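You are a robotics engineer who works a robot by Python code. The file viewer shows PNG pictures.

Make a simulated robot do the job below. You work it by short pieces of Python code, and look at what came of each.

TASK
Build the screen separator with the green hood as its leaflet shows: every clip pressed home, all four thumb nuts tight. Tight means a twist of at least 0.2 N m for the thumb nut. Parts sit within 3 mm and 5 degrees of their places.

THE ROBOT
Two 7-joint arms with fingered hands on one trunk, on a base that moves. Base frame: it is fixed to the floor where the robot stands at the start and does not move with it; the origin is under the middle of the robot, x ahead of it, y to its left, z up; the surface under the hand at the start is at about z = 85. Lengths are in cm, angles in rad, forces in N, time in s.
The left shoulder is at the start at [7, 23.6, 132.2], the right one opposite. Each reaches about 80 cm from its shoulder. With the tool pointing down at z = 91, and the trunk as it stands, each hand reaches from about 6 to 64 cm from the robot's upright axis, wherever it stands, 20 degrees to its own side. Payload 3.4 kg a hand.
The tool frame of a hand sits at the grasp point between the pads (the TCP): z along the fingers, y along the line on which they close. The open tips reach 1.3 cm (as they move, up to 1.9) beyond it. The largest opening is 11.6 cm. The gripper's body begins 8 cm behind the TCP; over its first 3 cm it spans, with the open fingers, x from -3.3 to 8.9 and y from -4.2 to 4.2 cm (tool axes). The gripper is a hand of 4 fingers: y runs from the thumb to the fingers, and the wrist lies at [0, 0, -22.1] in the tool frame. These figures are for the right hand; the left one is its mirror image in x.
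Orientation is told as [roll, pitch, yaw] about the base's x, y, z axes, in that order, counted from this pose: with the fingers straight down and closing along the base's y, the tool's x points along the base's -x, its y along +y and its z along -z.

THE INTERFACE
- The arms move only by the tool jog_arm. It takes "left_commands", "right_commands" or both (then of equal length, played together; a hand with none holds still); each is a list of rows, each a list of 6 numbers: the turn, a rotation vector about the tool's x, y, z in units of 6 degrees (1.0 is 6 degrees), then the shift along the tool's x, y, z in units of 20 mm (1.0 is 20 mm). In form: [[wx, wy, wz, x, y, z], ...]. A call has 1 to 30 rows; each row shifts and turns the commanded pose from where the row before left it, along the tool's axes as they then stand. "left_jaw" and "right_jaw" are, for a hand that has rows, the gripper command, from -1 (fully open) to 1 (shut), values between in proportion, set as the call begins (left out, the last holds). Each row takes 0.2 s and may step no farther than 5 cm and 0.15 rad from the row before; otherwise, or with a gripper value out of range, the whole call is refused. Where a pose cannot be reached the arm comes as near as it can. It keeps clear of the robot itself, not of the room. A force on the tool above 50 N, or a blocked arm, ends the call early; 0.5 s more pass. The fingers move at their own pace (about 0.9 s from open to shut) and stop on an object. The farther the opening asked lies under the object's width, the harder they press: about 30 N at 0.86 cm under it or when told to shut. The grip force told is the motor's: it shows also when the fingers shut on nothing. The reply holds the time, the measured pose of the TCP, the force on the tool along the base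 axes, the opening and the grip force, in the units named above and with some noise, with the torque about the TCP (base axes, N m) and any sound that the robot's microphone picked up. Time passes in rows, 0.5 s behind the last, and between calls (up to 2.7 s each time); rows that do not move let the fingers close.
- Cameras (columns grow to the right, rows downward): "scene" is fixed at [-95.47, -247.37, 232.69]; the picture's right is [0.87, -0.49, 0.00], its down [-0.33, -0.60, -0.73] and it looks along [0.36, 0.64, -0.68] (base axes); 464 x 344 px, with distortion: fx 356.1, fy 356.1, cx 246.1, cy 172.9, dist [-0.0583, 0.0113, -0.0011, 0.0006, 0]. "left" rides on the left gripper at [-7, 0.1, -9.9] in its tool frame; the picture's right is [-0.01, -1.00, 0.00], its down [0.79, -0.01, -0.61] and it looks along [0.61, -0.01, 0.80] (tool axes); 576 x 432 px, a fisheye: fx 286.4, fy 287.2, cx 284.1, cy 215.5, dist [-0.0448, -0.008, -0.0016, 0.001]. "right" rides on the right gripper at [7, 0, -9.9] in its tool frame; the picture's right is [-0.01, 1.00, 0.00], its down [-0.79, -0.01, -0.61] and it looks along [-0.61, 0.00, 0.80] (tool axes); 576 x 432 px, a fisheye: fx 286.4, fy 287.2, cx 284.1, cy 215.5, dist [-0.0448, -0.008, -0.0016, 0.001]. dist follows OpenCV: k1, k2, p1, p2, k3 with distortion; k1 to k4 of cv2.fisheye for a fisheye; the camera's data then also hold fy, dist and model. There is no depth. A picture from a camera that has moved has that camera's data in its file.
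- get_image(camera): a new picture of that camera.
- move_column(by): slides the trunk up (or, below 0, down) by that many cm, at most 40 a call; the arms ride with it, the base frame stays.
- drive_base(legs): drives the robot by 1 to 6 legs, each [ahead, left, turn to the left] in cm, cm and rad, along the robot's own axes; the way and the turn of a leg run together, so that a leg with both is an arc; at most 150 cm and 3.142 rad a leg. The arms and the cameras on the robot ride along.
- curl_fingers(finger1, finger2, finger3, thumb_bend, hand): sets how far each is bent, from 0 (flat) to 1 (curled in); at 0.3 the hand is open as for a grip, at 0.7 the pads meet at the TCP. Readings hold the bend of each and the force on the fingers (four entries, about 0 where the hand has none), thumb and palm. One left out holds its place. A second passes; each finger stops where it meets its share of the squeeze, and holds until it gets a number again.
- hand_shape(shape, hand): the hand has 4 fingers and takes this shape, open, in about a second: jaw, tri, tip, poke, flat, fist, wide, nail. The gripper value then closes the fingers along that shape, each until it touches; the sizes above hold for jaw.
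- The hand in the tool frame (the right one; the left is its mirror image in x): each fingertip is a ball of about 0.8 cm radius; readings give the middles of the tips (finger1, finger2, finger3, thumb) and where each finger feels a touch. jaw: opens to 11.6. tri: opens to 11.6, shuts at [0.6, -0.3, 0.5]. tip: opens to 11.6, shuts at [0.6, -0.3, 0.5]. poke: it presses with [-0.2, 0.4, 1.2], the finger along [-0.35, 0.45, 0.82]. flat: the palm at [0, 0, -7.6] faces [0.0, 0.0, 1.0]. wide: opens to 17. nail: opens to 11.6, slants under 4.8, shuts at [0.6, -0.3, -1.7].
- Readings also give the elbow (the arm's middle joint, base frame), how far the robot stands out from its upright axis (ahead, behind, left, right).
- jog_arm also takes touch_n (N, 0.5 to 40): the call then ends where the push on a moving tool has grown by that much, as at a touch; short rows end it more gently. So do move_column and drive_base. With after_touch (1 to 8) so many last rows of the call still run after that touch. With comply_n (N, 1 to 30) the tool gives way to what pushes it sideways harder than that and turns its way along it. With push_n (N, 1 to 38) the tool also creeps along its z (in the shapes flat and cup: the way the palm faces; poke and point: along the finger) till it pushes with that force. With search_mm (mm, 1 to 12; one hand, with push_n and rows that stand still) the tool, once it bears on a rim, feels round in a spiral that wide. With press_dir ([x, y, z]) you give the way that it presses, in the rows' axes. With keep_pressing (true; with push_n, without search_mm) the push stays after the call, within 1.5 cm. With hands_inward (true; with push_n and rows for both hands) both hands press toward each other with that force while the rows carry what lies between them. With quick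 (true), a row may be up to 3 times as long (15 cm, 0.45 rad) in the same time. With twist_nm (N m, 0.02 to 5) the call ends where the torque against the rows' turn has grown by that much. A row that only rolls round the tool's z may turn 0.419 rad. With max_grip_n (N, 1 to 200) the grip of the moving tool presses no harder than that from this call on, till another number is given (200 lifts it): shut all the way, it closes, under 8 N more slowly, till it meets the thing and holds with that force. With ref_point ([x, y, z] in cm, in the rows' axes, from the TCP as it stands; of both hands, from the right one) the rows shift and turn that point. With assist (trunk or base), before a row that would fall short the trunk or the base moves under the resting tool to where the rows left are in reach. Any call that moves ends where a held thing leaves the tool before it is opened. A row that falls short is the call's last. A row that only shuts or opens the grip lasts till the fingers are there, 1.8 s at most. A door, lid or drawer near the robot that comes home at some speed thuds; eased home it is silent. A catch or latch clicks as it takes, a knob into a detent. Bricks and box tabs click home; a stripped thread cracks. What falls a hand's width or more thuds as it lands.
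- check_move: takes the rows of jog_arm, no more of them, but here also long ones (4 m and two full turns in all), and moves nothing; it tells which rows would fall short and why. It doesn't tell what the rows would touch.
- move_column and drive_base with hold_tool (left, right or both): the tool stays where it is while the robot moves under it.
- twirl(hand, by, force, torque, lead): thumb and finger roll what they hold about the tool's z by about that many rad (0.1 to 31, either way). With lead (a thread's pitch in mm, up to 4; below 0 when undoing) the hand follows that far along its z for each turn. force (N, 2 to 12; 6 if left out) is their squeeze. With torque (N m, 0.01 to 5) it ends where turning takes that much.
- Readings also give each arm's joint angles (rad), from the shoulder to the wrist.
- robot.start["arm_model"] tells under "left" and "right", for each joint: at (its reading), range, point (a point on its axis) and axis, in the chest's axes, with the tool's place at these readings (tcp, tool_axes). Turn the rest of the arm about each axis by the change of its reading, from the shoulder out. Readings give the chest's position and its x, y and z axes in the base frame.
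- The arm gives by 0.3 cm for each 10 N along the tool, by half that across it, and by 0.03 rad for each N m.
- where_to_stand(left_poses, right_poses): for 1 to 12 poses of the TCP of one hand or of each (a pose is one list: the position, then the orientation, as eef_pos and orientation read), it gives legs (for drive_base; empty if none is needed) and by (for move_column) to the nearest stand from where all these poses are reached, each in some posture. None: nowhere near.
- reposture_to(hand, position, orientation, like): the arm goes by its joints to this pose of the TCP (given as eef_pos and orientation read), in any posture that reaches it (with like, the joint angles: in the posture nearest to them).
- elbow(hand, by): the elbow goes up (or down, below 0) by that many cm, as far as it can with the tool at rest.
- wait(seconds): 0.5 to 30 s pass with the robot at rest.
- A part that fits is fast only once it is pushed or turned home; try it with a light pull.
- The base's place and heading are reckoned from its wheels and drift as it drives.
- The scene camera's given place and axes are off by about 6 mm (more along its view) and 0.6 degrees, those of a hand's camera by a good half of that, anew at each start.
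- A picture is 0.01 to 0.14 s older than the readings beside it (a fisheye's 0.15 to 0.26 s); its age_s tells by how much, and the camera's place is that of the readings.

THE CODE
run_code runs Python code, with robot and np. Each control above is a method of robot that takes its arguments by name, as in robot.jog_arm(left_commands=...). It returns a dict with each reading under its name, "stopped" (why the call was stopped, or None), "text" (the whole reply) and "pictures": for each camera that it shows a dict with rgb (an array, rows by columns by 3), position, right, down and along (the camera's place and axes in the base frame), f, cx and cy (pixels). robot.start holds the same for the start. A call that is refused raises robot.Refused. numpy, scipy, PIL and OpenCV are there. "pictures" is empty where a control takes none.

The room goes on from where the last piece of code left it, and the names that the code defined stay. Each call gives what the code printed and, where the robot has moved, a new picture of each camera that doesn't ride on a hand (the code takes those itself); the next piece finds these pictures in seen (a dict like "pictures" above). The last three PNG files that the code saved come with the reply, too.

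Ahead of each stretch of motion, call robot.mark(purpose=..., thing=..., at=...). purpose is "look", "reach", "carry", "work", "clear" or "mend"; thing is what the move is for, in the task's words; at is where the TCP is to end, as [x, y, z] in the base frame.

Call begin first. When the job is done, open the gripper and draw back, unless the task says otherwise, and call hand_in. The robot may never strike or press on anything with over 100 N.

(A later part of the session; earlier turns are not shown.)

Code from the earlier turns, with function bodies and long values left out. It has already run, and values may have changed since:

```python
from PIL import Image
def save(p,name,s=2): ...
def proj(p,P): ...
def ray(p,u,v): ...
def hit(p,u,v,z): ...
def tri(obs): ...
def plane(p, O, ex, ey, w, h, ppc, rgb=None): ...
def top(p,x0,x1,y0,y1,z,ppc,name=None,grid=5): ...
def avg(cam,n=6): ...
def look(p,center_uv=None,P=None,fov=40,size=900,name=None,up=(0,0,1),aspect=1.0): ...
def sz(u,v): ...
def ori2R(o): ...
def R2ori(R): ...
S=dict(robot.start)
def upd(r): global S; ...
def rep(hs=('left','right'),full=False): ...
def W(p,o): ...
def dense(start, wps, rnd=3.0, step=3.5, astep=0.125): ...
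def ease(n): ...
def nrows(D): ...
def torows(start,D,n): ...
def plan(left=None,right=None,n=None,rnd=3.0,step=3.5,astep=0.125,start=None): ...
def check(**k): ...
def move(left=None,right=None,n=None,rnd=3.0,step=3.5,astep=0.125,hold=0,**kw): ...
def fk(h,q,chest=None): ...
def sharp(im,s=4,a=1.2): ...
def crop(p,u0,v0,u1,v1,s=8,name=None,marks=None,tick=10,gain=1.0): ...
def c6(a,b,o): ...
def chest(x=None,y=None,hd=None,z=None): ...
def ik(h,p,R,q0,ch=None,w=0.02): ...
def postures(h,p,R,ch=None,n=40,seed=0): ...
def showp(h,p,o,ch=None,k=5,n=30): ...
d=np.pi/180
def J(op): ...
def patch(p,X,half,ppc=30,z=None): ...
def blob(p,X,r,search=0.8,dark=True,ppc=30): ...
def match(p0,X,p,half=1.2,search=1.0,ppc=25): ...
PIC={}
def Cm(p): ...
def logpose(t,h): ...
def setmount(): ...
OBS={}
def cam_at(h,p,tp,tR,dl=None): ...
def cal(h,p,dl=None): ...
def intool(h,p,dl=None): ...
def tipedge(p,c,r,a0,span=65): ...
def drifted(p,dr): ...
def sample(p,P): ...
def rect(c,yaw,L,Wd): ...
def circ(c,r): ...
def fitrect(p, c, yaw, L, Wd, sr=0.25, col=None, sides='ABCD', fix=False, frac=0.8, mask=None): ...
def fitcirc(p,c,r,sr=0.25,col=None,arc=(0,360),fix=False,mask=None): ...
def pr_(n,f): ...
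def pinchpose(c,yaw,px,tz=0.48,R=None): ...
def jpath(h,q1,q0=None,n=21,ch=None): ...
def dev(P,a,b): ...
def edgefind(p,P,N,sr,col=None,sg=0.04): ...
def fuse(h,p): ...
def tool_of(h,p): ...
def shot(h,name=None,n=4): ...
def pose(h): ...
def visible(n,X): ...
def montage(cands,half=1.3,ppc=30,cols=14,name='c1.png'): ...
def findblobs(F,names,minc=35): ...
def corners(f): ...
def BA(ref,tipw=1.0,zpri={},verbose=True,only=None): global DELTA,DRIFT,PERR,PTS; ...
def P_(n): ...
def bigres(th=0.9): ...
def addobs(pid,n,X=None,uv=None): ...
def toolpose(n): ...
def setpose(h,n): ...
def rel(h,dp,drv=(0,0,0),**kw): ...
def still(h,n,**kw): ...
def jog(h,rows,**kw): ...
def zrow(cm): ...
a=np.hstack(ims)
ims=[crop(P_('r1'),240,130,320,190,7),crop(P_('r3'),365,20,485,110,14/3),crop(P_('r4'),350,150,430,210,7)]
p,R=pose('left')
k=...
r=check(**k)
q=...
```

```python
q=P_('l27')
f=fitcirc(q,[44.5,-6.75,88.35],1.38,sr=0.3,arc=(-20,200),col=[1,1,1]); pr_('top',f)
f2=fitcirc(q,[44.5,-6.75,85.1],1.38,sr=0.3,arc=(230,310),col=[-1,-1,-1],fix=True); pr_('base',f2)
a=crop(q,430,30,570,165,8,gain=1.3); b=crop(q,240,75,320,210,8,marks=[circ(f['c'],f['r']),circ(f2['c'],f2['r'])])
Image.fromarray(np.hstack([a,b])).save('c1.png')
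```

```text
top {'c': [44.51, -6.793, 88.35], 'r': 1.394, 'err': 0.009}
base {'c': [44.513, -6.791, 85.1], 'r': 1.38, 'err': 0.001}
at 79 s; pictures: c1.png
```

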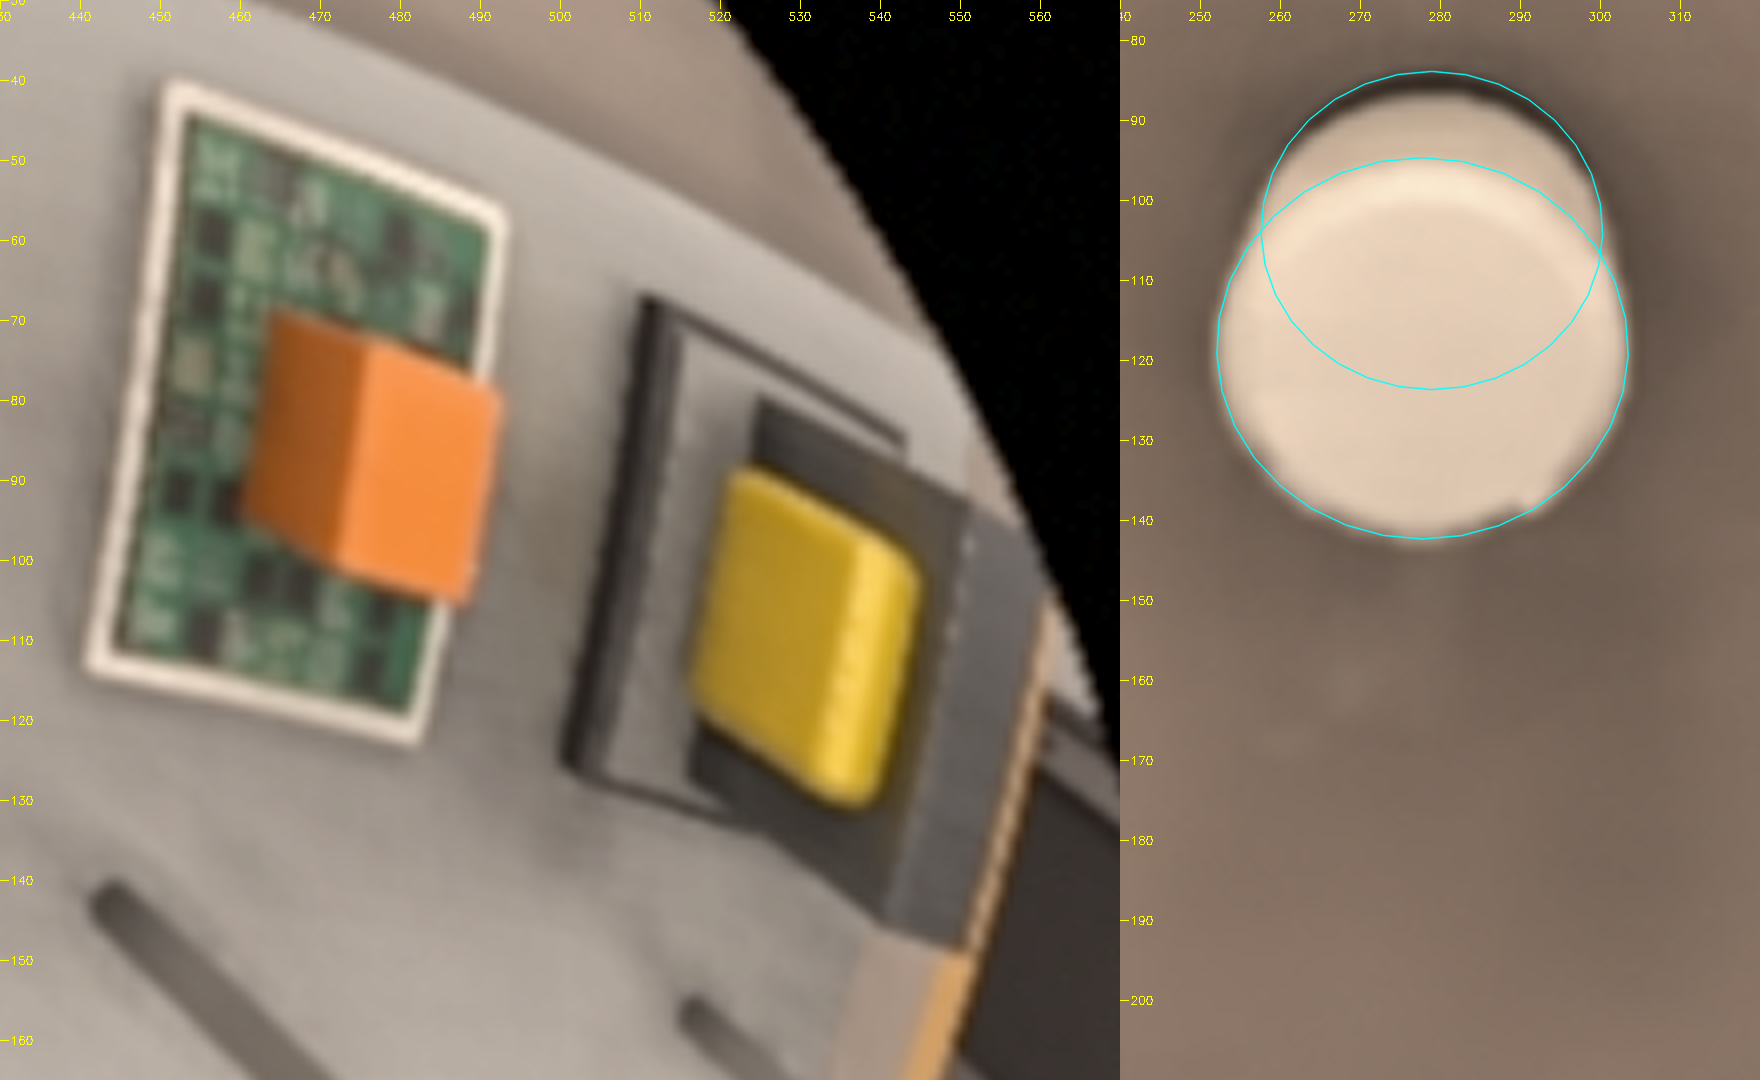

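```python
def frameobs(n,pre,c,L,Wd,col,sides,msk,cs):
    f=fitrect(P_(n),c,np.pi/2,L,Wd,sr=0.35,col=col,sides=sides,mask=msk,frac=0.85); pr_(n+pre,f)
    for c_ in cs: addobs(pre+c_,n,corners(f)[c_])
frameobs('l27','wf',[31.43,-10.1,86.3],5.29,3.88,'bright','ABCD',lambda e:~((e[:,0]<30)&(e[:,1]>-11)&(e[:,1]<-8)),['AC','AD','BC','BD'])
frameobs('l17','wf',[31.43,-10.1,86.3],5.29,3.88,'bright','ABC',lambda e:(e[:,1]<-12)|(e[:,0]<30),['AC','BC'])
addobs('rAf','l27',None,(444.5,143));addobs('rAf','l17',None,(191.3,213.3))
addobs('rBf','l27',(23.6,-5.1,85.9),(517.2,157));addobs('rBf','l9',None,(490.5,59.8));addobs('rBf','l25',None,(297,235))
addobs('S2','l27',blob(P_('l27'),PTS['S2'],.3));addobs('S2','l17',blob(P_('l17'),PTS['S2'],.3));addobs('S1','l17',blob(P_('l17'),PTS['S1'],.3))
addobs('S1','l25',blob(P_('l25'),PTS['S1'],.3));addobs('S2','l25',blob(P_('l25'),PTS['S2'],.3))
frameobs('l25','wf',[31.43,-10.1,86.3],5.29,3.88,'bright','ABCD',lambda e:(e[:,1]<-12)&(e[:,0]>31.5)|(e[:,1]>-9.2)&(e[:,0]<30.2),['BD','AC'])
addobs('co1','l25',(25.75,-12.3,89.8),(260.8,173.3));addobs('co1','l27',None,(551.3,92.5))
addobs('co2','l25',(25.75,-7.9,89.8),(263.8,243.5));addobs('co2','l27',None,(540.5,146))
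addobs('co3','l25',(23.95,-7.9,89.8),(296,243.8));addobs('co3','l27',None,(551,149.5))
addobs('ct1','l14',(75.17,6.12,88.8),(287,197));addobs('ct1','l3',None,(361.5,91));addobs('ct1','l9',None,(58.3,194.5));addobs('ct1','l15',None,(297.8,280))
addobs('ct2','l14',(71.2,4.3,88.8),(287.2,134.8));addobs('ct2','l3',None,(379.5,129));addobs('ct2','l9',None,(72,177.5));addobs('ct2','l15',None,(301.6,206.3))
for n in ('l14','l15'): addobs('tpB',n,blob(P_(n),PTS['tpB'],.33))
Image.fromarray(np.hstack([crop(P_('l25'),130,120,330,260,6,gain=1.3,marks=[[PTS[k]] for k in ('wfAC','wfBD','wfBC','wfAD')]),crop(P_('l15'),230,140,330,280,6,gain=1.6)])).save('c1.png')
BA(2,only=['co1','co2','co3','ct1','ct2','rAf','rBf','wfAC','wfAD','wfBC','wfBD','box','S1','S2']); bigres()
```

```text
l27wf {'c': [31.552, -10.146, 86.3], 'yaw': 89.72, 'L': 5.259, 'W': 3.916, 'err': 0.002}
l17wf {'c': [31.374, -10.217, 86.3], 'yaw': 89.75, 'L': 5.26, 'W': 3.88, 'err': 0.001}
l25wf {'c': [31.471, -10.183, 86.3], 'yaw': 89.4, 'L': 5.318, 'W': 3.92, 'err': 0.001}
Traceback (most recent call last):
  File "code63", line 19, in <module>
    BA(2,only=['co1','co2','co3','ct1','ct2','rAf','rBf','wfAC','wfAD','wfBC','wfBD','box','S1','S2']); bigres()
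    ~~^^^^^^^^^^^^^^^^^^^^^^^^^^^^^^^^^^^^^^^^^^^^^^^^^^^^^^^^^^^^^^^^^^^^^^^^^^^^^^^^^^^^^^^^^^^^^^^^
  File "code35", line 46, in BA
    s=least_squares(f,x0,loss='soft_l1',x_scale='jac',max_nfev=40); x=s.x
ValueError: Residuals are not finite in the initial point.
at 79 s; pictures: c1.png
```

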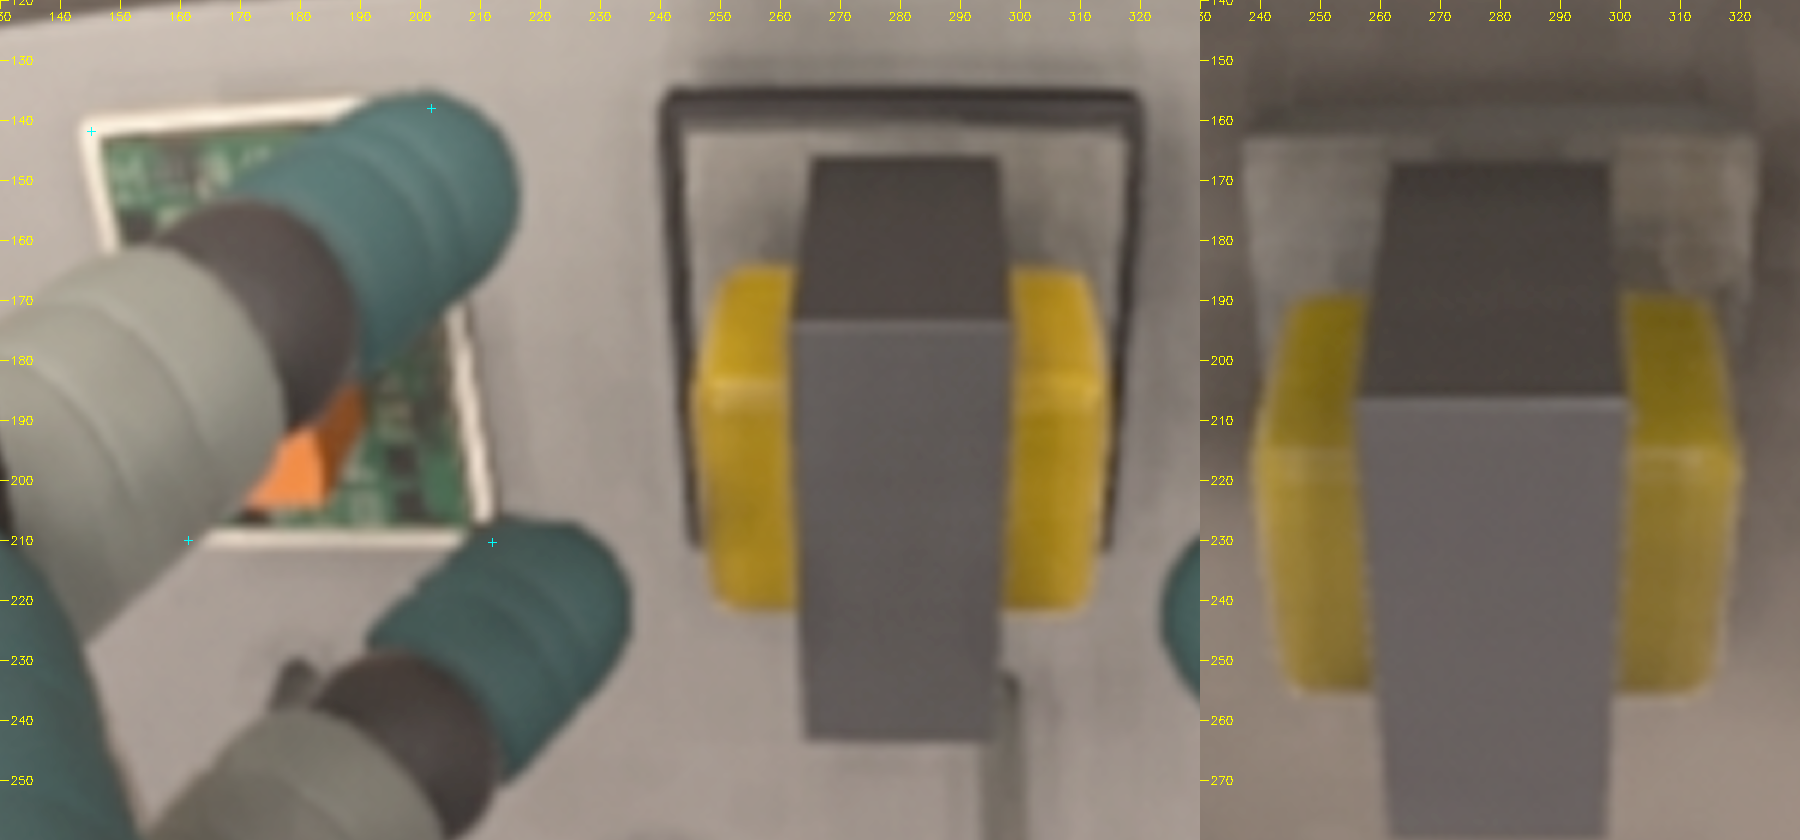

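```python
for k_ in OBS:
    for n in list(OBS[k_]):
        if not np.all(np.isfinite(OBS[k_][n])): print('drop',k_,n); OBS[k_].pop(n)
# lower/upper edges of the black wall and of the foot, -y and +x sides
addobs('co1','l25',None,(261.8,173.3));addobs('co3','l25',None,(295.6,243.8))
BA(2,only=['co1','co2','co3','ct1','ct2','rAf','rBf','wfAC','wfAD','wfBC','wfBD','box','S1','S2']); bigres()
def prof(n,P0,dirv,along,zs):
    q=P_(n); P=np.array(P0,float)+zs[:,None,None]*np.array(dirv,float)+np.linspace(-1,1,15)[None,:,None]*np.array(along,float)
    return sample(q,P).mean((1,2))
zs=np.arange(-0.5,1.5,0.05)
print(zs.round(2)); print(prof('l27',[27.25,-10.1,85.9],[0,0,1],[0,1,0],zs).round(0))
print(prof('l23',[24.9,-12.72,85.9],[0,0,1],[1.5,0,0],zs).round(0))
```

```text
drop tpB l15
L [ 0.2361 -0.323  -0.2622 -0.0029  0.0007  0.0002] [0.0345 0.0211 0.0497 0.001  0.0013 0.001 ]
R [-0.3722  0.3031  0.5129  0.003  -0.0022  0.0016] [0.0553 0.0332 0.0506 0.0014 0.002  0.0014] r 0.755
{0: [0.047, -0.172, -0.003, -0.006], 1: [-0.027, -0.102, -0.004, 0.001], 2: [0.0, 0.0, 0.0, 0.0]}
{'l0': (0.11, [-0.03, -0.03, -0.01]), 'l1': (0.07, [0.03, -0.02, 0.02]), 'l10': (0.11, [0.08, -0.02, 0.06]), 'l14': (0.14, [-0.02, -0.01, 0.03]), 'l15': (0.03, [-0.02, -0.02, -0.01]), 'l17': (0.11, [0.02, -0.01, 0.1]), 'l2': (0.06, [-0.01, 0.04, 0.02]), 'l25': (0.12, [-0.02, 0.04, -0.08]), 'l27': (0.09, [-0.02, 0.01, 0.04]), 'l3': (0.16, [-0.06, 0.03, -0.1]), 'l4': (0.12, [-0.02, -0.08, 0.01]), 'l5': (0.08, [-0.03, -0.02, 0.02]), 'l6': (0.09, [0.11, 0.06, -0.08]), 'l7': (0.06, [0.08, 0.02, -0.09]), 'l8': (0.1, [-0.0, 0.08, 0.01]), 'l9': (0.22, [-0.0, -0.01, 0.03]), 'r0': (0.16, [0.03, 0.02, -0.07]), 'r1': (0.14, [-0.04, -0.02, -0.03]), 'r2': (0.03, [0.01, 0.01, -0.01]), 'r3': (0.07, [-0.01, -0.05, 0.02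])}
box [72.38, 25.13, 86.74]; S1 [40.22, -16.1, 86.22]; S2 [49.89, -9.58, 86.23]; wfAC [29.52, -7.49, 86.24]; wfAD [33.41, -7.49, 86.19]; wfBC [29.5, -12.78, 86.24]; wfBD [33.4, -12.79, 86.19]; rAf [32.47, -5.15, 85.96]; rBf [23.63, -5.14, 86.01]; co1 [25.67, -12.26, 89.82]; co2 [25.71, -7.92, 89.94]; co3 [23.95, -7.93, 89.95]; ct1 [75.19, 6.14, 88.82]; ct2 [71.21, 4.35, 88.73]
rAt r0 [-0.8 -0.4]; 
[-0.5  -0.45 -0.4  -0.35 -0.3  -0.25 -0.2  -0.15 -0.1  -0.05 -0.    0.05  0.1   0.15  0.2   0.25  0.3   0.35  0.4   0.45  0.5   0.55  0.6   0.65  0.7   0.75  0.8   0.85  0.9   0.95  1.    1.05  1.1
  1.15  1.2   1.25  1.3   1.35  1.4   1.45]
[93. 92. 92. 91. 89. 87. 85. 83. 80. 76. 70. 61. 50. 38. 29. 23. 20. 21. 24. 28. 34. 39. 43. 46. 47. 50. 55. 63. 73. 83. 90. 93. 92. 91. 90. 89. 87. 86. 84. 81.]
[89. 89. 88. 87. 86. 85. 83. 77. 68. 55. 42. 32. 27. 27. 28. 32. 38. 44. 48. 48. 46. 43. 43. 47. 54. 62. 68. 73. 77. 83. 90. 94. 96. 94. 92. 88. 83. 77. 72. 69.]
at 79 s; pictures: none, as the robot has not moved
```

```python
setpose('left','l27')
q=P_('l27'); f=fitcirc(q,[44.5,-6.75,88.3],1.38,sr=0.3,arc=(-20,200),col=[1,1,1]); pr_('top',f)
g=pinchpose([*f['c'][:2],87.55],-90*d,-1.9,0.45)
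move(left=[g],step=2.0); rep(('left',))
q=shot('left','l28',3); tp,tR=pose('left'); print(tp-g[0])
f=fitcirc(q,[*f['c'][:2],88.3],1.39,sr=0.3,arc=(-20,200),col=[1,1,1]); pr_('top',f); ct=tR.T@(f['c']-tp); print(ct)
if abs(ct[0]+1.9)<0.2 and abs(ct[1])<0.25:
    upd(robot.curl_fingers(hand='left',finger1=0.75,thumb_bend=0.75)); rep(('left',))
    q=shot('left','l29',3)
crop(q,200,90,360,240,6,'c1.png');
```

```text
top {'c': [44.504, -6.75, 88.3], 'r': 1.4, 'err': 0.008}
t 79.9 stopped: None base [4.6, -6.6, -0.431] chest z 133.61 out [49.3, 26.3, 50.1, 51.1]
left [44.54, -4.72, 87.8] [-0.002, 0.003, -1.571] F [-0.3, 0.1, -0.1] M [0.01, 0.01, 0.0] open 4.44 grip 0.0 
   q [0.468, 0.873, -1.112, 1.976, 0.799, -1.417, 1.435] elb [38.38, 24.43, 116.67] ff [0.0, 0.1, 0.0, 0.0, 0.0, 0.0]
  > left joints allow a turn about the tool's z of: [4.712, -2.443]
  > stops so far: 1
[ 0.00453944  0.04655669 -0.22661183]
top {'c': [44.514, -6.929, 88.3], 'r': 1.378, 'err': 0.015}
[-2.12374473  0.00080505 -0.53226257]
at 80 s; pictures: scene, c1.png
```

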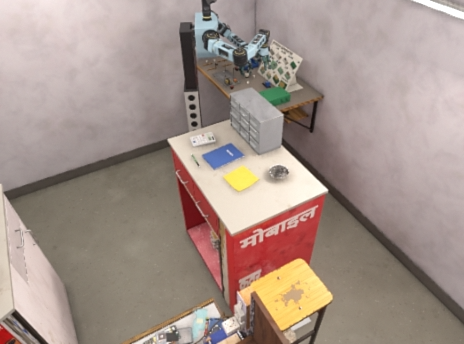

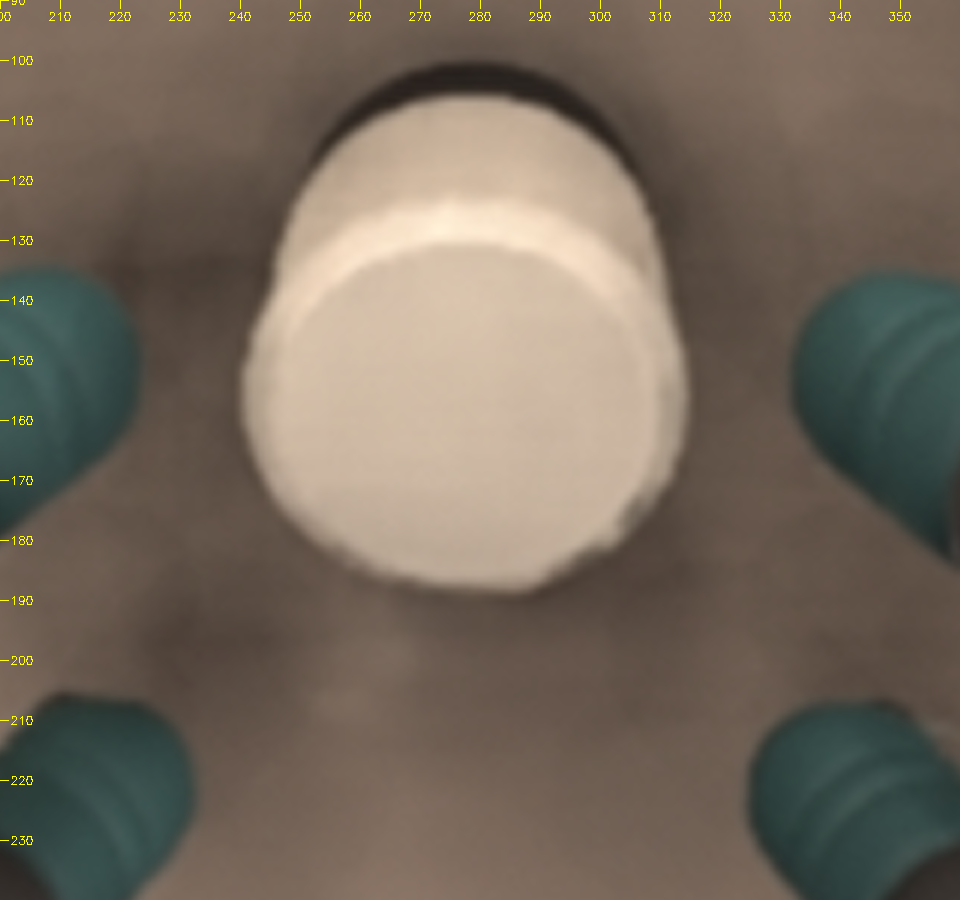

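```python
q=P_('l28'); tp,tR=pose('left')
f2=fitcirc(q,[44.5,-6.8,85.07],1.38,sr=0.3,arc=(230,310),col=[-1,-1,-1],fix=True); pr_('base',f2); ct=tR.T@(f2['c']-tp); print(ct)
if abs(ct[0]+1.9)<0.2:
    upd(robot.curl_fingers(hand='left',finger1=0.75,thumb_bend=0.75)); rep(('left',))
    q=shot('left','l29',3)
    crop(q,200,90,360,240,6,'c1.png');
```

```text
base {'c': [44.508, -6.895, 85.07], 'r': 1.38, 'err': 0.0}
[-2.09822312  0.00769129  2.69781394]
t 81.3 stopped: None base [4.6, -6.6, -0.431] chest z 133.61 out [49.3, 26.3, 50.1, 51.0]
left [44.62, -4.72, 87.82] [-0.002, 0.003, -1.571] F [-0.4, -0.5, 0.5] M [0.03, 0.02, -0.04] open 2.27 grip 19.7 
   q [0.468, 0.873, -1.112, 1.974, 0.799, -1.415, 1.435] elb [38.38, 24.43, 116.67] ff [19.4, 0.0, 0.0, 0.0, 19.8, 0.1]
  > left_touch: [[-1.77, 3.46, -0.23], -, -, [-1.96, 0.63, 0.03]]
  > stops so far: 1
at 81 s; pictures: scene, c1.png
```

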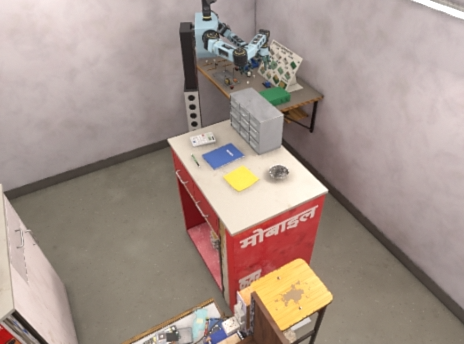

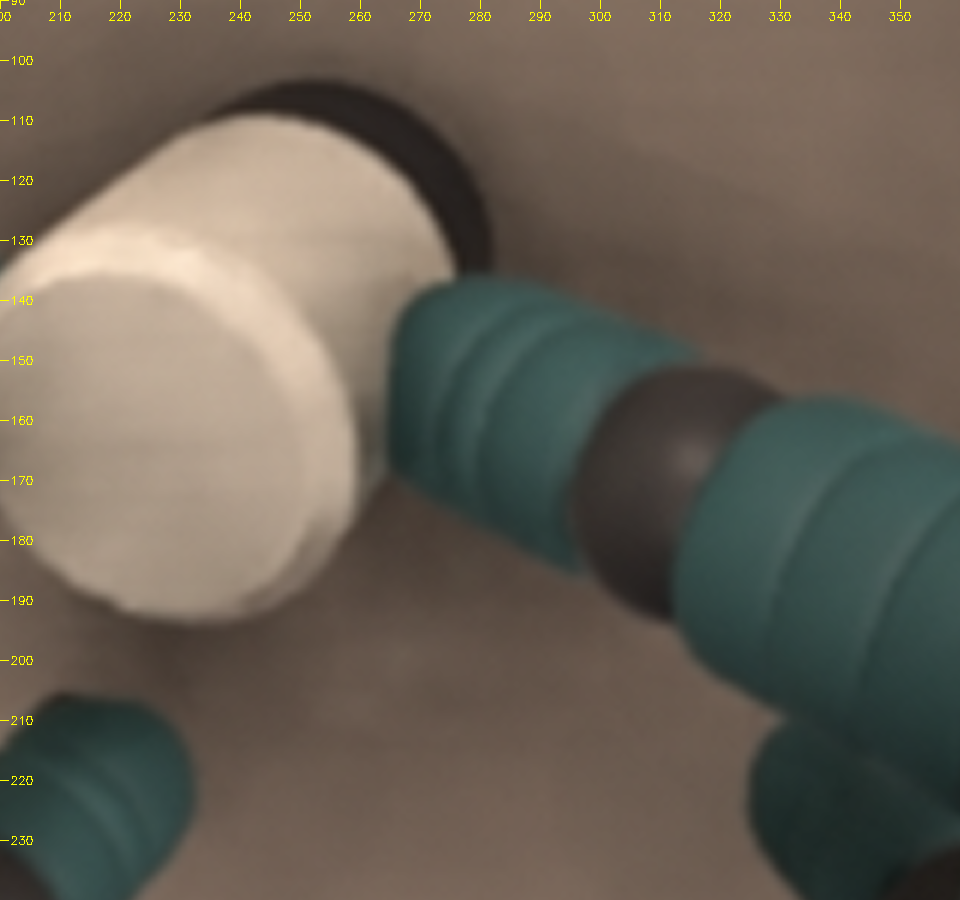

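```python
robot.mark(purpose='mend',thing='filter, tilted in the pinch',at=[45.6,-4.8,87.9])
jog('left',[zrow(0)]*2,left_jaw=J(7.2)); rep(('left',))
q=shot('left','l30',4); tp,tR=pose('left')
crop(q,150,80,380,240,5,'c1.png');
```

```text
t 82.8 stopped: None base [4.6, -6.6, -0.431] chest z 133.61 out [49.3, 26.3, 50.1, 51.1]
left [44.6, -4.72, 87.83] [-0.002, 0.003, -1.571] F [-0.2, -0.7, 0.5] M [0.03, 0.01, 0.02] open 7.2 grip 0.0 
   q [0.468, 0.873, -1.112, 1.974, 0.799, -1.417, 1.435] elb [38.38, 24.43, 116.67] ff [0.1, 0.1, 0.0, 0.0, 0.0, 0.1]
  > left joints allow a turn about the tool's z of: [4.712, -2.443]
  > stops so far: 1
at 83 s; pictures: scene, c1.png
```

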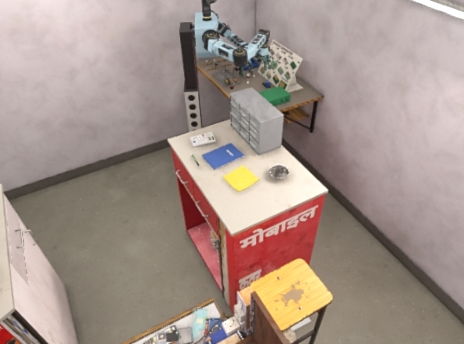

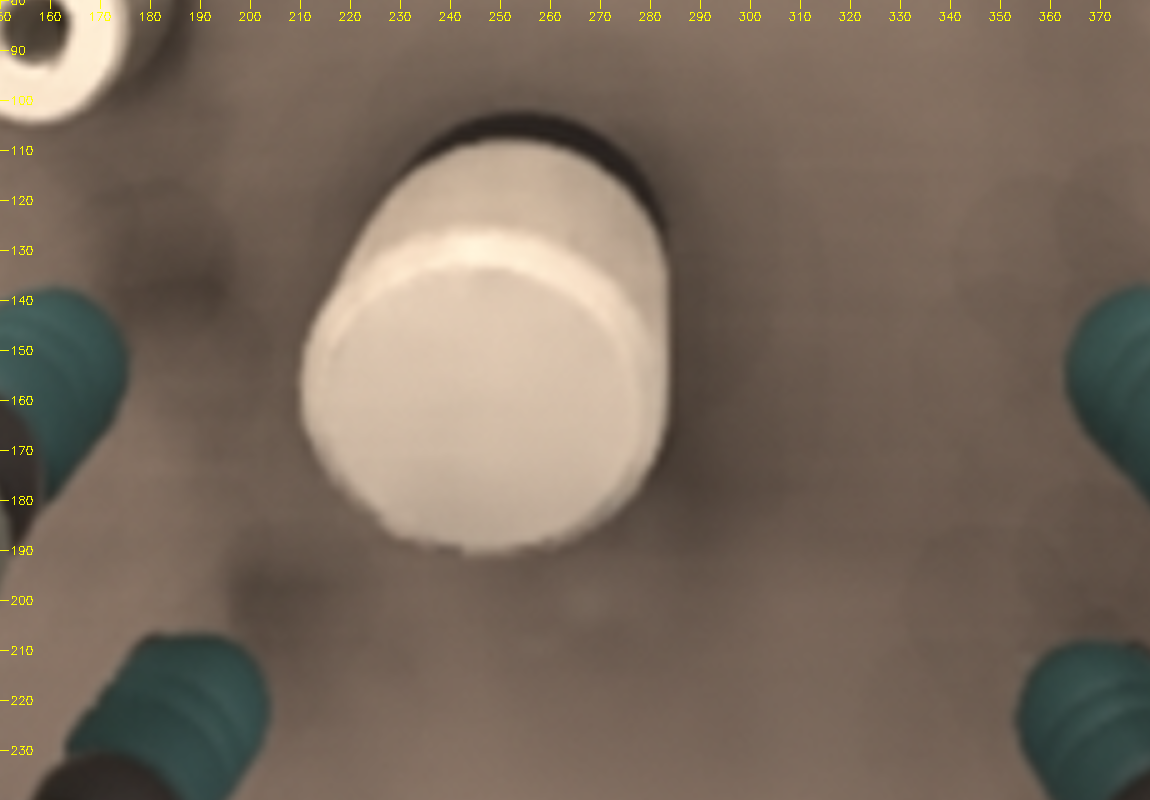

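```python
q=P_('l30'); tp,tR=pose('left')
f2=fitcirc(q,[45.7,-6.8,85.07],1.38,sr=0.3,arc=(230,310),col=[-1,-1,-1],fix=True); pr_('base',f2); print(tR.T@(f2['c']-tp))
g=pinchpose([*f2['c'][:2],87.45],-90*d,-1.9,0.45)
move(left=[g],n=2,left_jaw=J(4.2))
jog('left',[zrow(0)]*2,left_jaw=J(2.0)); rep(('left',)); print(S['left_fingertips'])
q=shot('left','l31',4); crop(q,200,90,360,250,6,'c1.png');
```

```text
base {'c': [45.726, -6.771, 85.07], 'r': 1.38, 'err': 0.0}
[-2.01582771  1.17146723  2.66625827]
t 85.4 stopped: None base [4.6, -6.6, -0.431] chest z 133.61 out [49.3, 26.3, 50.1, 51.1]
left [45.89, -4.89, 88.03] [-0.002, 0.003, -1.571] F [-0.1, -0.5, 0.8] M [-0.01, 0.02, 0.03] open 2.3 grip 14.2 
   q [0.487, 0.866, -1.1, 1.943, 0.82, -1.419, 1.405] elb [38.5, 24.42, 117.09] ff [16.1, 0.1, 0.1, 0.0, 16.3, 0.1]
  > left_touch: [[-1.85, 1.27, 0.39], -, -, [-1.86, -1.37, 0.33]]
  > left joints allow a turn about the tool's z of: [4.712, -2.618]
  > stops so far: 1
[[-1.94, 1.79, 0.41], [1.81, 0.52, 0.02], [1.93, -0.51, 0.02], [-1.88, -1.89, 0.29]]
at 85 s; pictures: scene, c1.png
```

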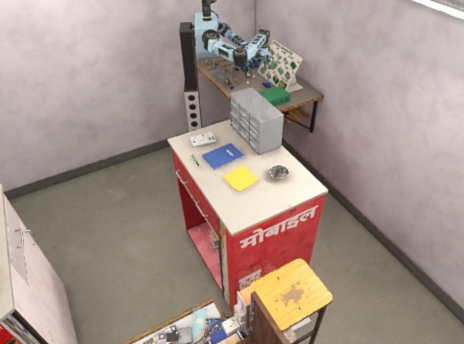

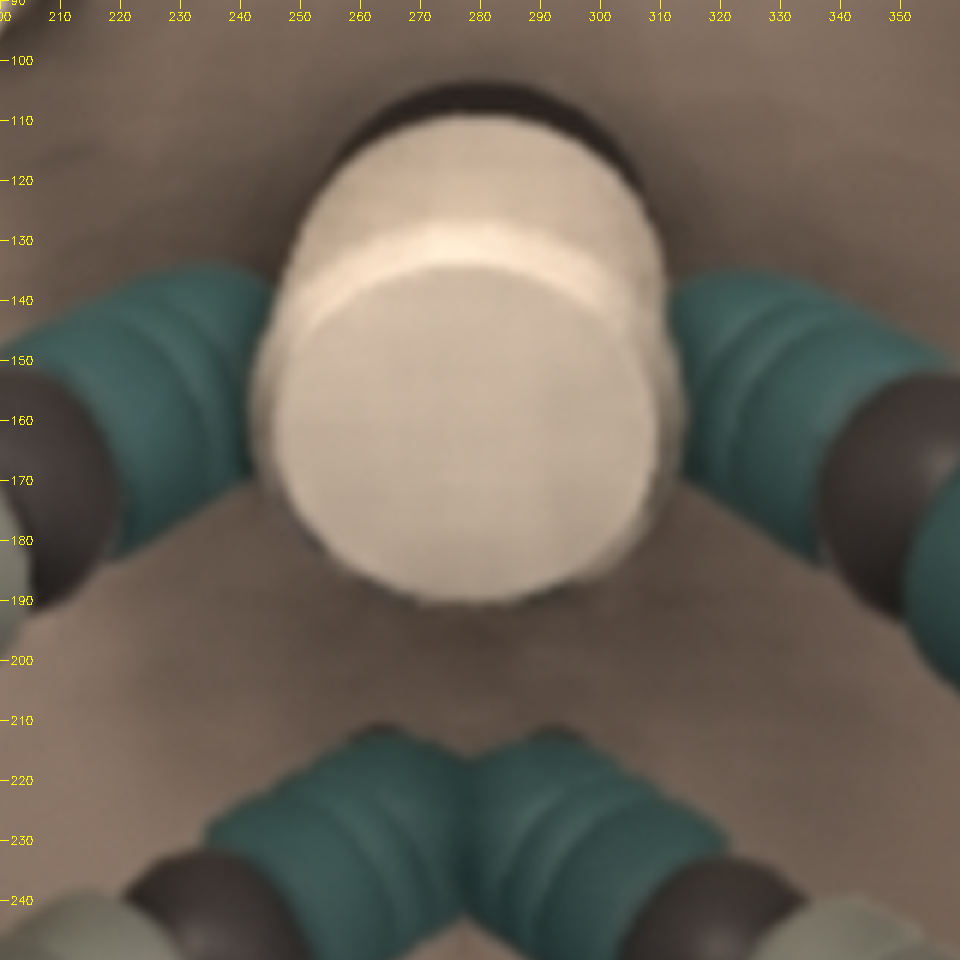

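```python
p,R=pose('left')
k=dict(left=[(p+[-0.5,0.5,5],R),W([40,1.4,93.5],[0,0,-90*d]),W([28.1,1.5,92.2],[0,0,-90*d])],rnd=3,step=3.0)
r=check(**k)
if 'every row' in r['text']:
    robot.mark(purpose='carry',thing='filter',at=[28.1,0.15,89])
    move(**k); rep(('left',))
    q=shot('left','l32',5); save(q,'l.png'); crop(q,200,60,360,200,7,'c1.png',marks=[[PTS['nip']]]);
```

```text
10 rows: left hand would fall short: row 9, 10 (row 9: joint 4 at its end (1 is at the shoulder); short by 2.3 cm and 0.0 rad; the last pose is in reach with the trunk moved by 5.0 cm; with assist the robot looks for a place from which the rows are in reach)
left fingertips at the last pose, as now bent (base frame): [[29.8, -0.4, 91.8], [28.5, 3.4, 92.2], [27.5, 3.4, 92.2], [26.1, -0.4, 91.9]]
at 85 s; pictures: scene
```

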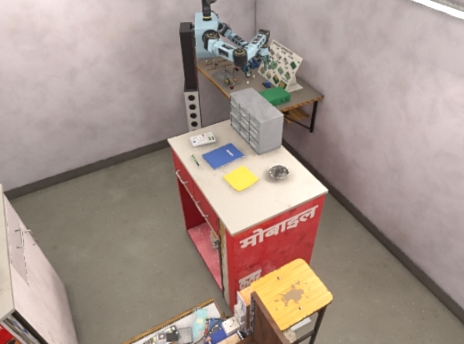

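```python
robot.mark(purpose='carry',thing='filter',at=[28.1,0.15,89])
upd(robot.move_column(by=6))
k=dict(left=[W([40,1.4,93.8],[0,0,-90*d]),W([28.1,1.5,92.2],[0,0,-90*d])],rnd=3,step=3.0)
r=check(**k)
if 'every row' in r['text']:
    move(**k); rep(('left',))
    q=shot('left','l32',5); save(q,'l.png'); crop(q,200,60,360,200,7,'c1.png',marks=[[PTS['nip']]]);
```

```text
9 rows: every row is in reach
left fingertips at the last pose, as now bent (base frame): [[29.9, -0.4, 91.9], [28.8, 3.4, 92.3], [27.4, 3.4, 92.3], [26.1, -0.4, 91.9]]
t 88.8 stopped: None base [4.6, -6.6, -0.431] chest z 139.45 out [49.3, 26.3, 52.5, 51.0]
left [28.17, 1.57, 92.35] [0.003, -0.002, -1.57] F [-0.5, -0.3, -0.3] M [0.01, 0.01, 0.0] open 2.23 grip 9.0 
   q [0.12, 1.049, -1.302, 2.351, 0.354, -1.349, 1.784] elb [32.92, 30.24, 124.03] ff [8.4, 0.1, 0.1, 0.0, 8.3, 0.0]
  > left_touch: [[-1.83, 1.34, 0.4], -, -, [-1.86, -1.37, 0.37]]
  > left joints allow a turn about the tool's z of: [5.411, -2.443]
  > stops so far: 1
at 89 s; pictures: scene, l.png, c1.png
```

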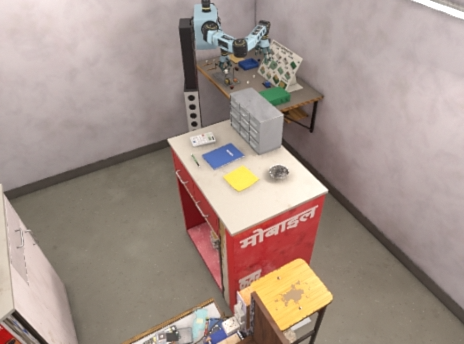

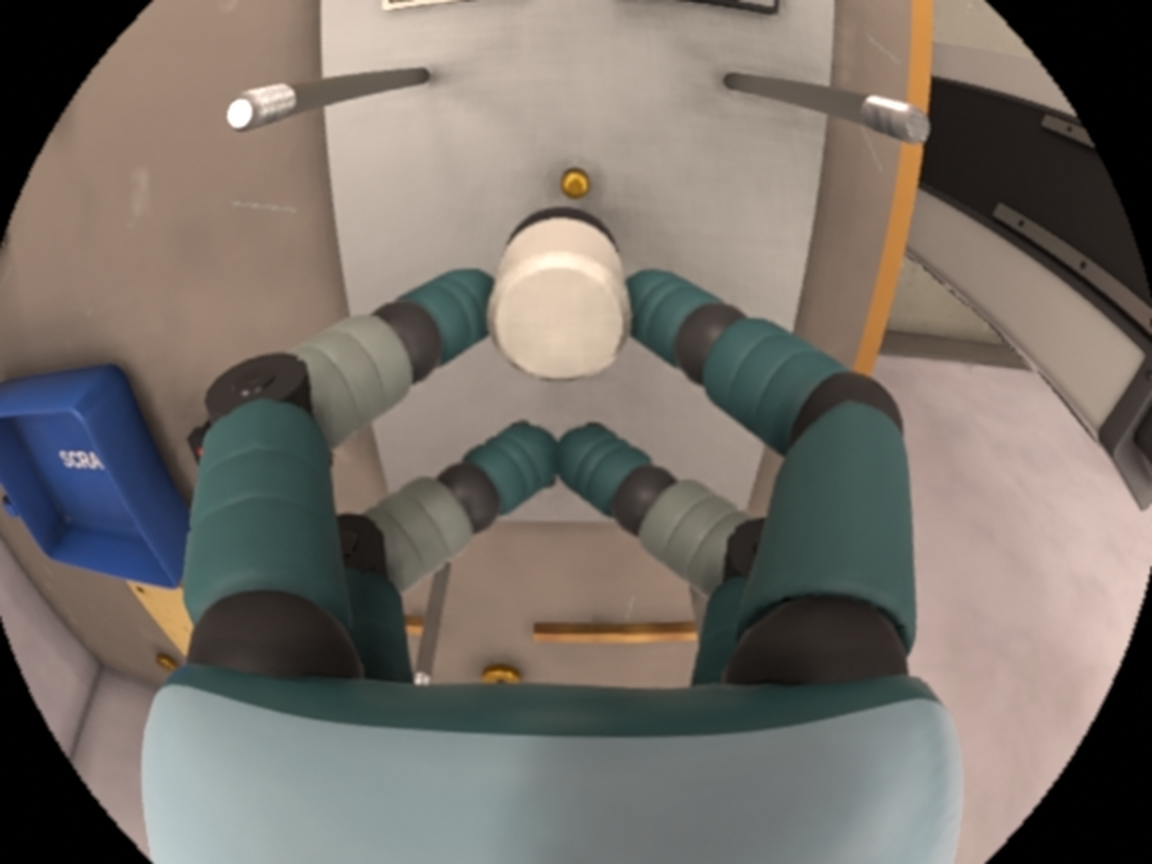

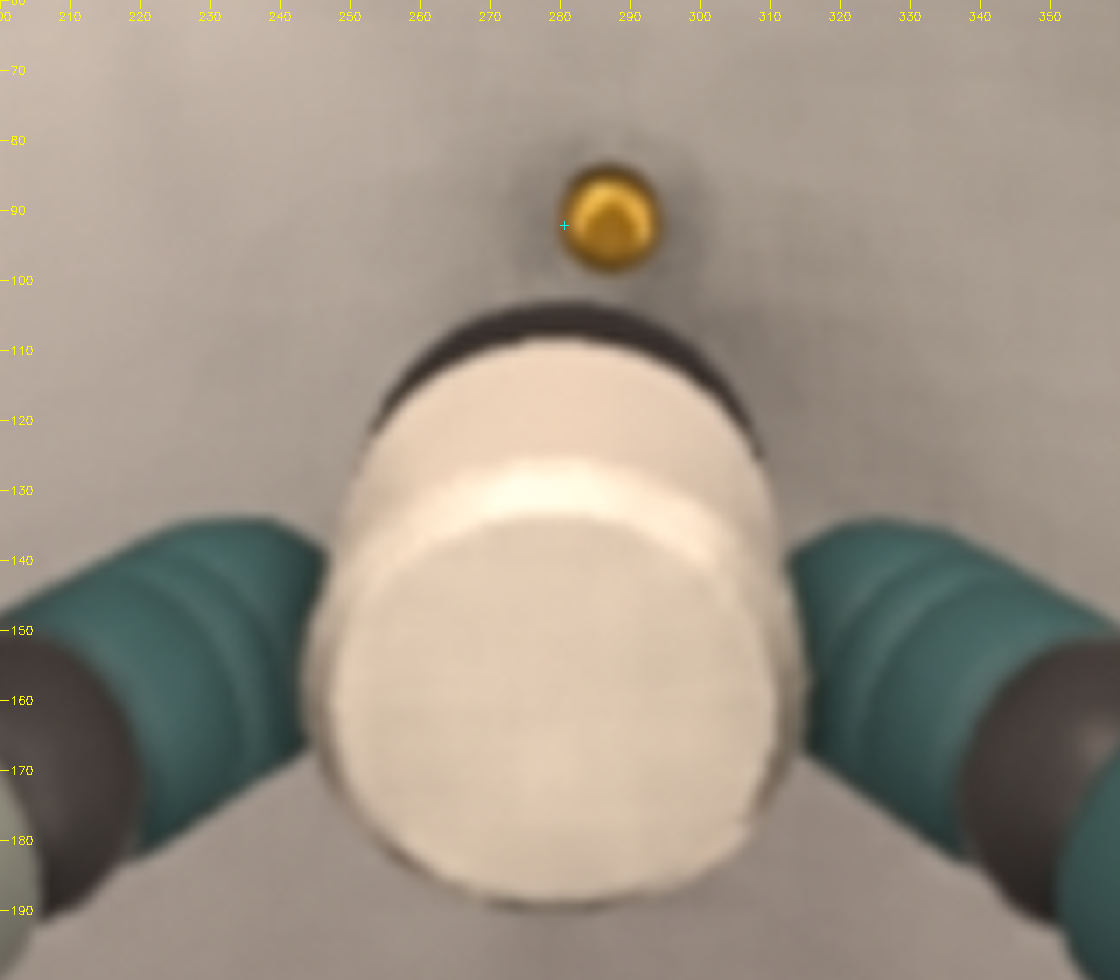

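```python
q=P_('l32'); tp,tR=pose('left'); print(toolpose('l31')[0])
qt=intool('left',PIC['l32'][2])
fb=fitcirc(qt,[-1.9,0,2.9],1.38,sr=0.25,arc=(140,220),col=[-1,-1,-1],fix=True); pr_('foot in tool',fb)
fn=fitcirc(q,[27.75,-1.75,86.6],0.42,sr=0.2,col=[0,0,-1]); pr_('nipple',fn)
for k_,uv in (('rAf',(212.3,37.6)),('rBf',(365,40.2)),('rAt',(120,56.5))): print(k_,hit(q,*uv,PTS[k_][2]).round(2),PTS[k_].round(2))
R=ori2R([0,0,-90*d]); T=(np.array([*fn['c'][:2],87.25])-R@fb['c'],R); print(T[0])
move(left=[(T[0]+[0,0.15,1.0],R),T],step=1.2,rnd=0.5,left_jaw=1.0); rep(('left',))
q=shot('left','l33',4); tp,tR=pose('left'); print(tp-T[0]); save(q,'l.png')
```

```text
[45.83006169 -4.91910498 87.99777892]
foot in tool {'c': [-1.906, -0.059, 2.9], 'r': 1.38, 'err': 0.0}
nipple {'c': [27.726, -1.779, 86.6], 'r': 0.442, 'err': 0.018}
rAf [31.96 -5.13 85.96] [32.47 -5.15 85.96]
rBf [23.39 -5.12 86.01] [23.63 -5.14 86.01]
rAt [32.15 -5.15 95.59] [32.43 -5.16 95.59]
[27.78457564  0.12730505 90.15      ]
t 89.9 stopped: None base [4.6, -6.6, -0.431] chest z 139.45 out [49.3, 26.3, 51.1, 51.0]
left [27.74, 0.21, 90.24] [0.001, -0.002, -1.568] F [-0.3, 0.5, -0.2] M [0.01, -0.01, 0.0] open 2.15 grip 29.9 
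   q [0.119, 0.962, -1.314, 2.258, 0.332, -1.342, 1.775] elb [32.33, 28.67, 121.74] ff [28.6, 0.0, 0.0, 0.0, 28.7, 0.0]
  > left_touch: [[-1.82, 1.35, 0.39], -, -, [-1.84, -1.4, 0.26]]
  > left joints allow a turn about the tool's z of: [5.585, -2.443]
  > stops so far: 1
[0.04014032 0.04843387 0.00200507]
at 90 s; pictures: scene, l.png
```

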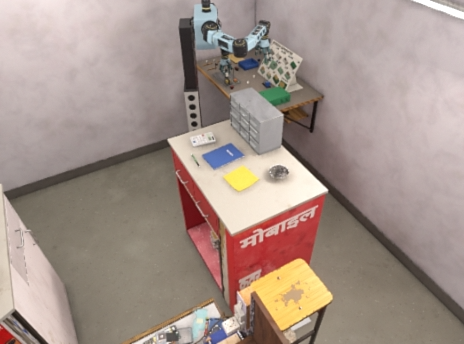

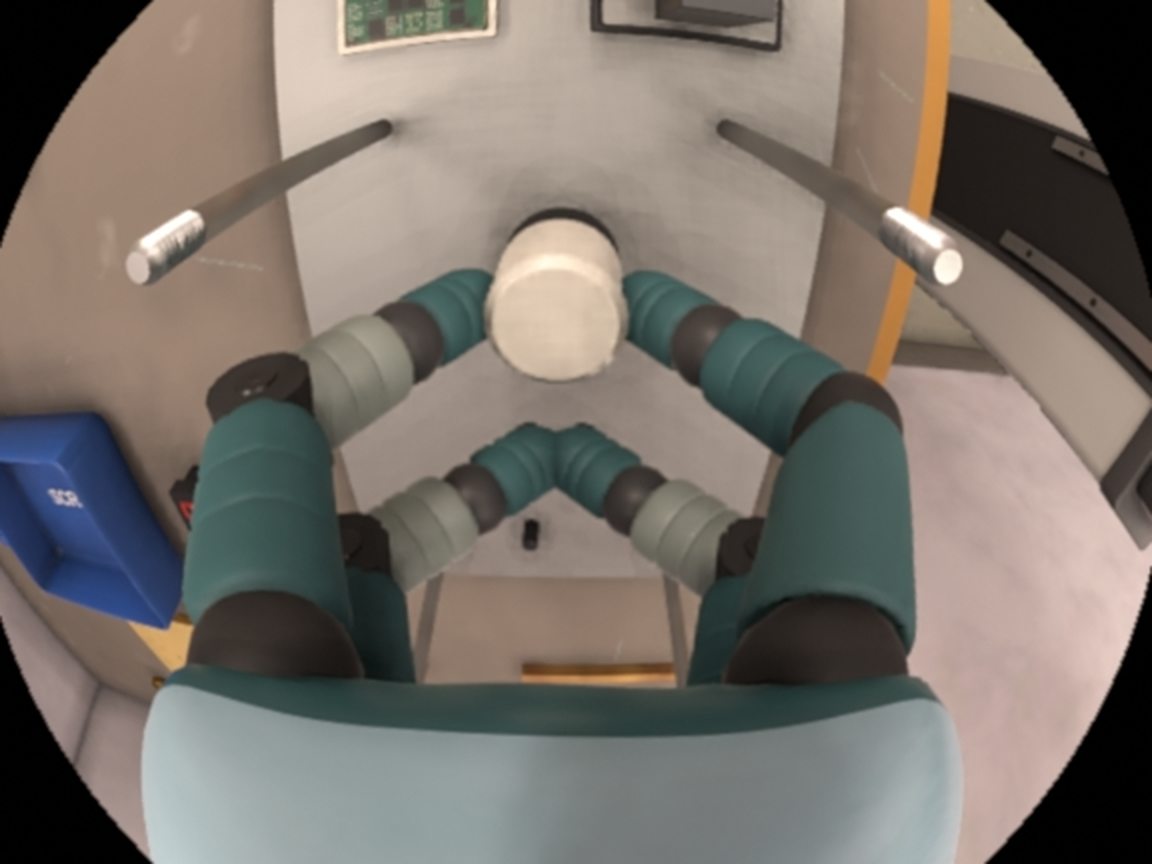

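```python
robot.mark(purpose='work',thing='press the filter home',at=[27.8,0.15,88.9])
jog('left',[[0,0,0,-0.02,0.02,0]]+[zrow(0)]*9,push_n=16); rep(('left',))
q=shot('left','l34',3); print(pose('left')[0]); crop(q,200,60,360,200,6,'c1.png');
```

```text
t 92.1 stopped: None base [4.6, -6.6, -0.431] chest z 139.64 out [49.3, 26.3, 51.1, 51.1]
left [27.87, 0.17, 89.94] [-0.002, -0.01, -1.569] F [0.3, 1.7, 16.5] M [-0.29, -0.06, 0.04] open 2.19 grip 30.0 
   q [0.115, 0.962, -1.311, 2.246, 0.335, -1.319, 1.768] elb [32.33, 28.67, 121.74] ff [33.5, 0.1, 0.0, 0.1, 33.4, 0.0]
  > left_touch: [[-1.75, 1.3, 0.44], -, -, [-1.88, -1.4, 0.37]]
  > left joints allow a turn about the tool's z of: [5.585, -2.443]
  > stops so far: 1
[27.88956598  0.11110732 89.83098282]
at 92 s; pictures: scene, c1.png
```

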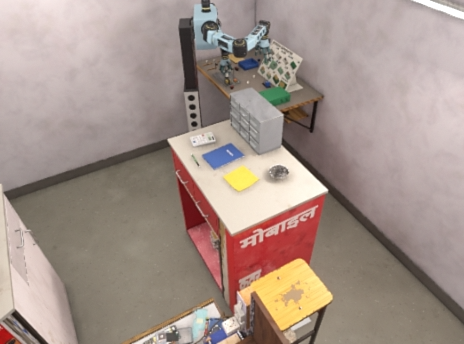

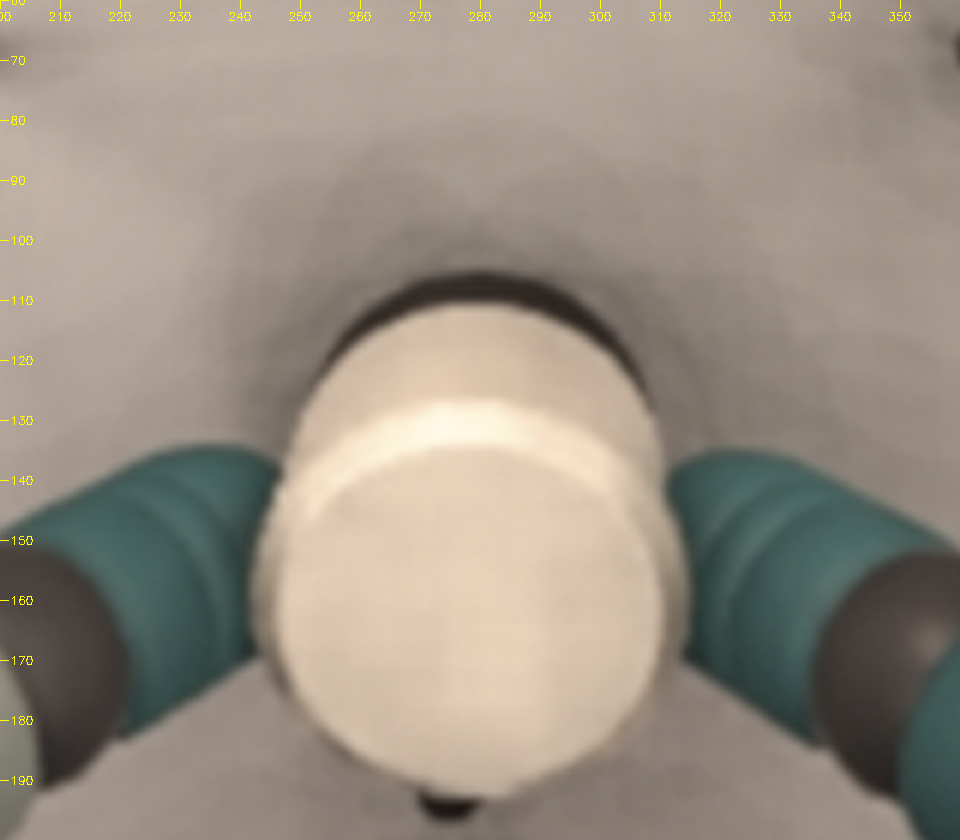

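```python
def rodtop(q,X,r=0.17):
    return fitcirc(q,X,r,sr=0.12,col=[1,1,1])['c']
for n in ('l32','l33','l34'):
    q=P_(n); tp,tR=toolpose(n)
    fb=fitcirc(intool('left',PIC[n][2]),[-1.9,0,2.9],1.38,sr=0.25,arc=(140,220),col=[-1,-1,-1],fix=True)
    print(n,tp.round(2),R2ori(tR).round(4),'foot',fb['c'].round(3),(tp+tR@fb['c']).round(2))
ims=[]
for n in ('l32','l33','l34'):
    q=P_(n); ims.append(np.hstack([top(q,21,35,-8,0,85.97,50,grid=1),top(q,21,35,-8,0,95.62,50,grid=1)[:,60:240]]))
Image.fromarray(np.hstack(ims)).save('c1.png')
```

```text
l32 [28.1   1.49 92.27] [ 0.0038 -0.0011 -1.5695] foot [-1.906 -0.059  2.9  ] [28.06 -0.42 89.37]
l33 [27.82  0.18 90.15] [ 0.0013 -0.0014 -1.5682] foot [-1.893 -0.069  2.9  ] [27.76 -1.72 87.25]
l34 [27.89  0.11 89.83] [-0.0009 -0.0099 -1.569 ] foot [-1.8   -0.042  2.9  ] [27.85 -1.72 86.95]
at 92 s; pictures: c1.png
```

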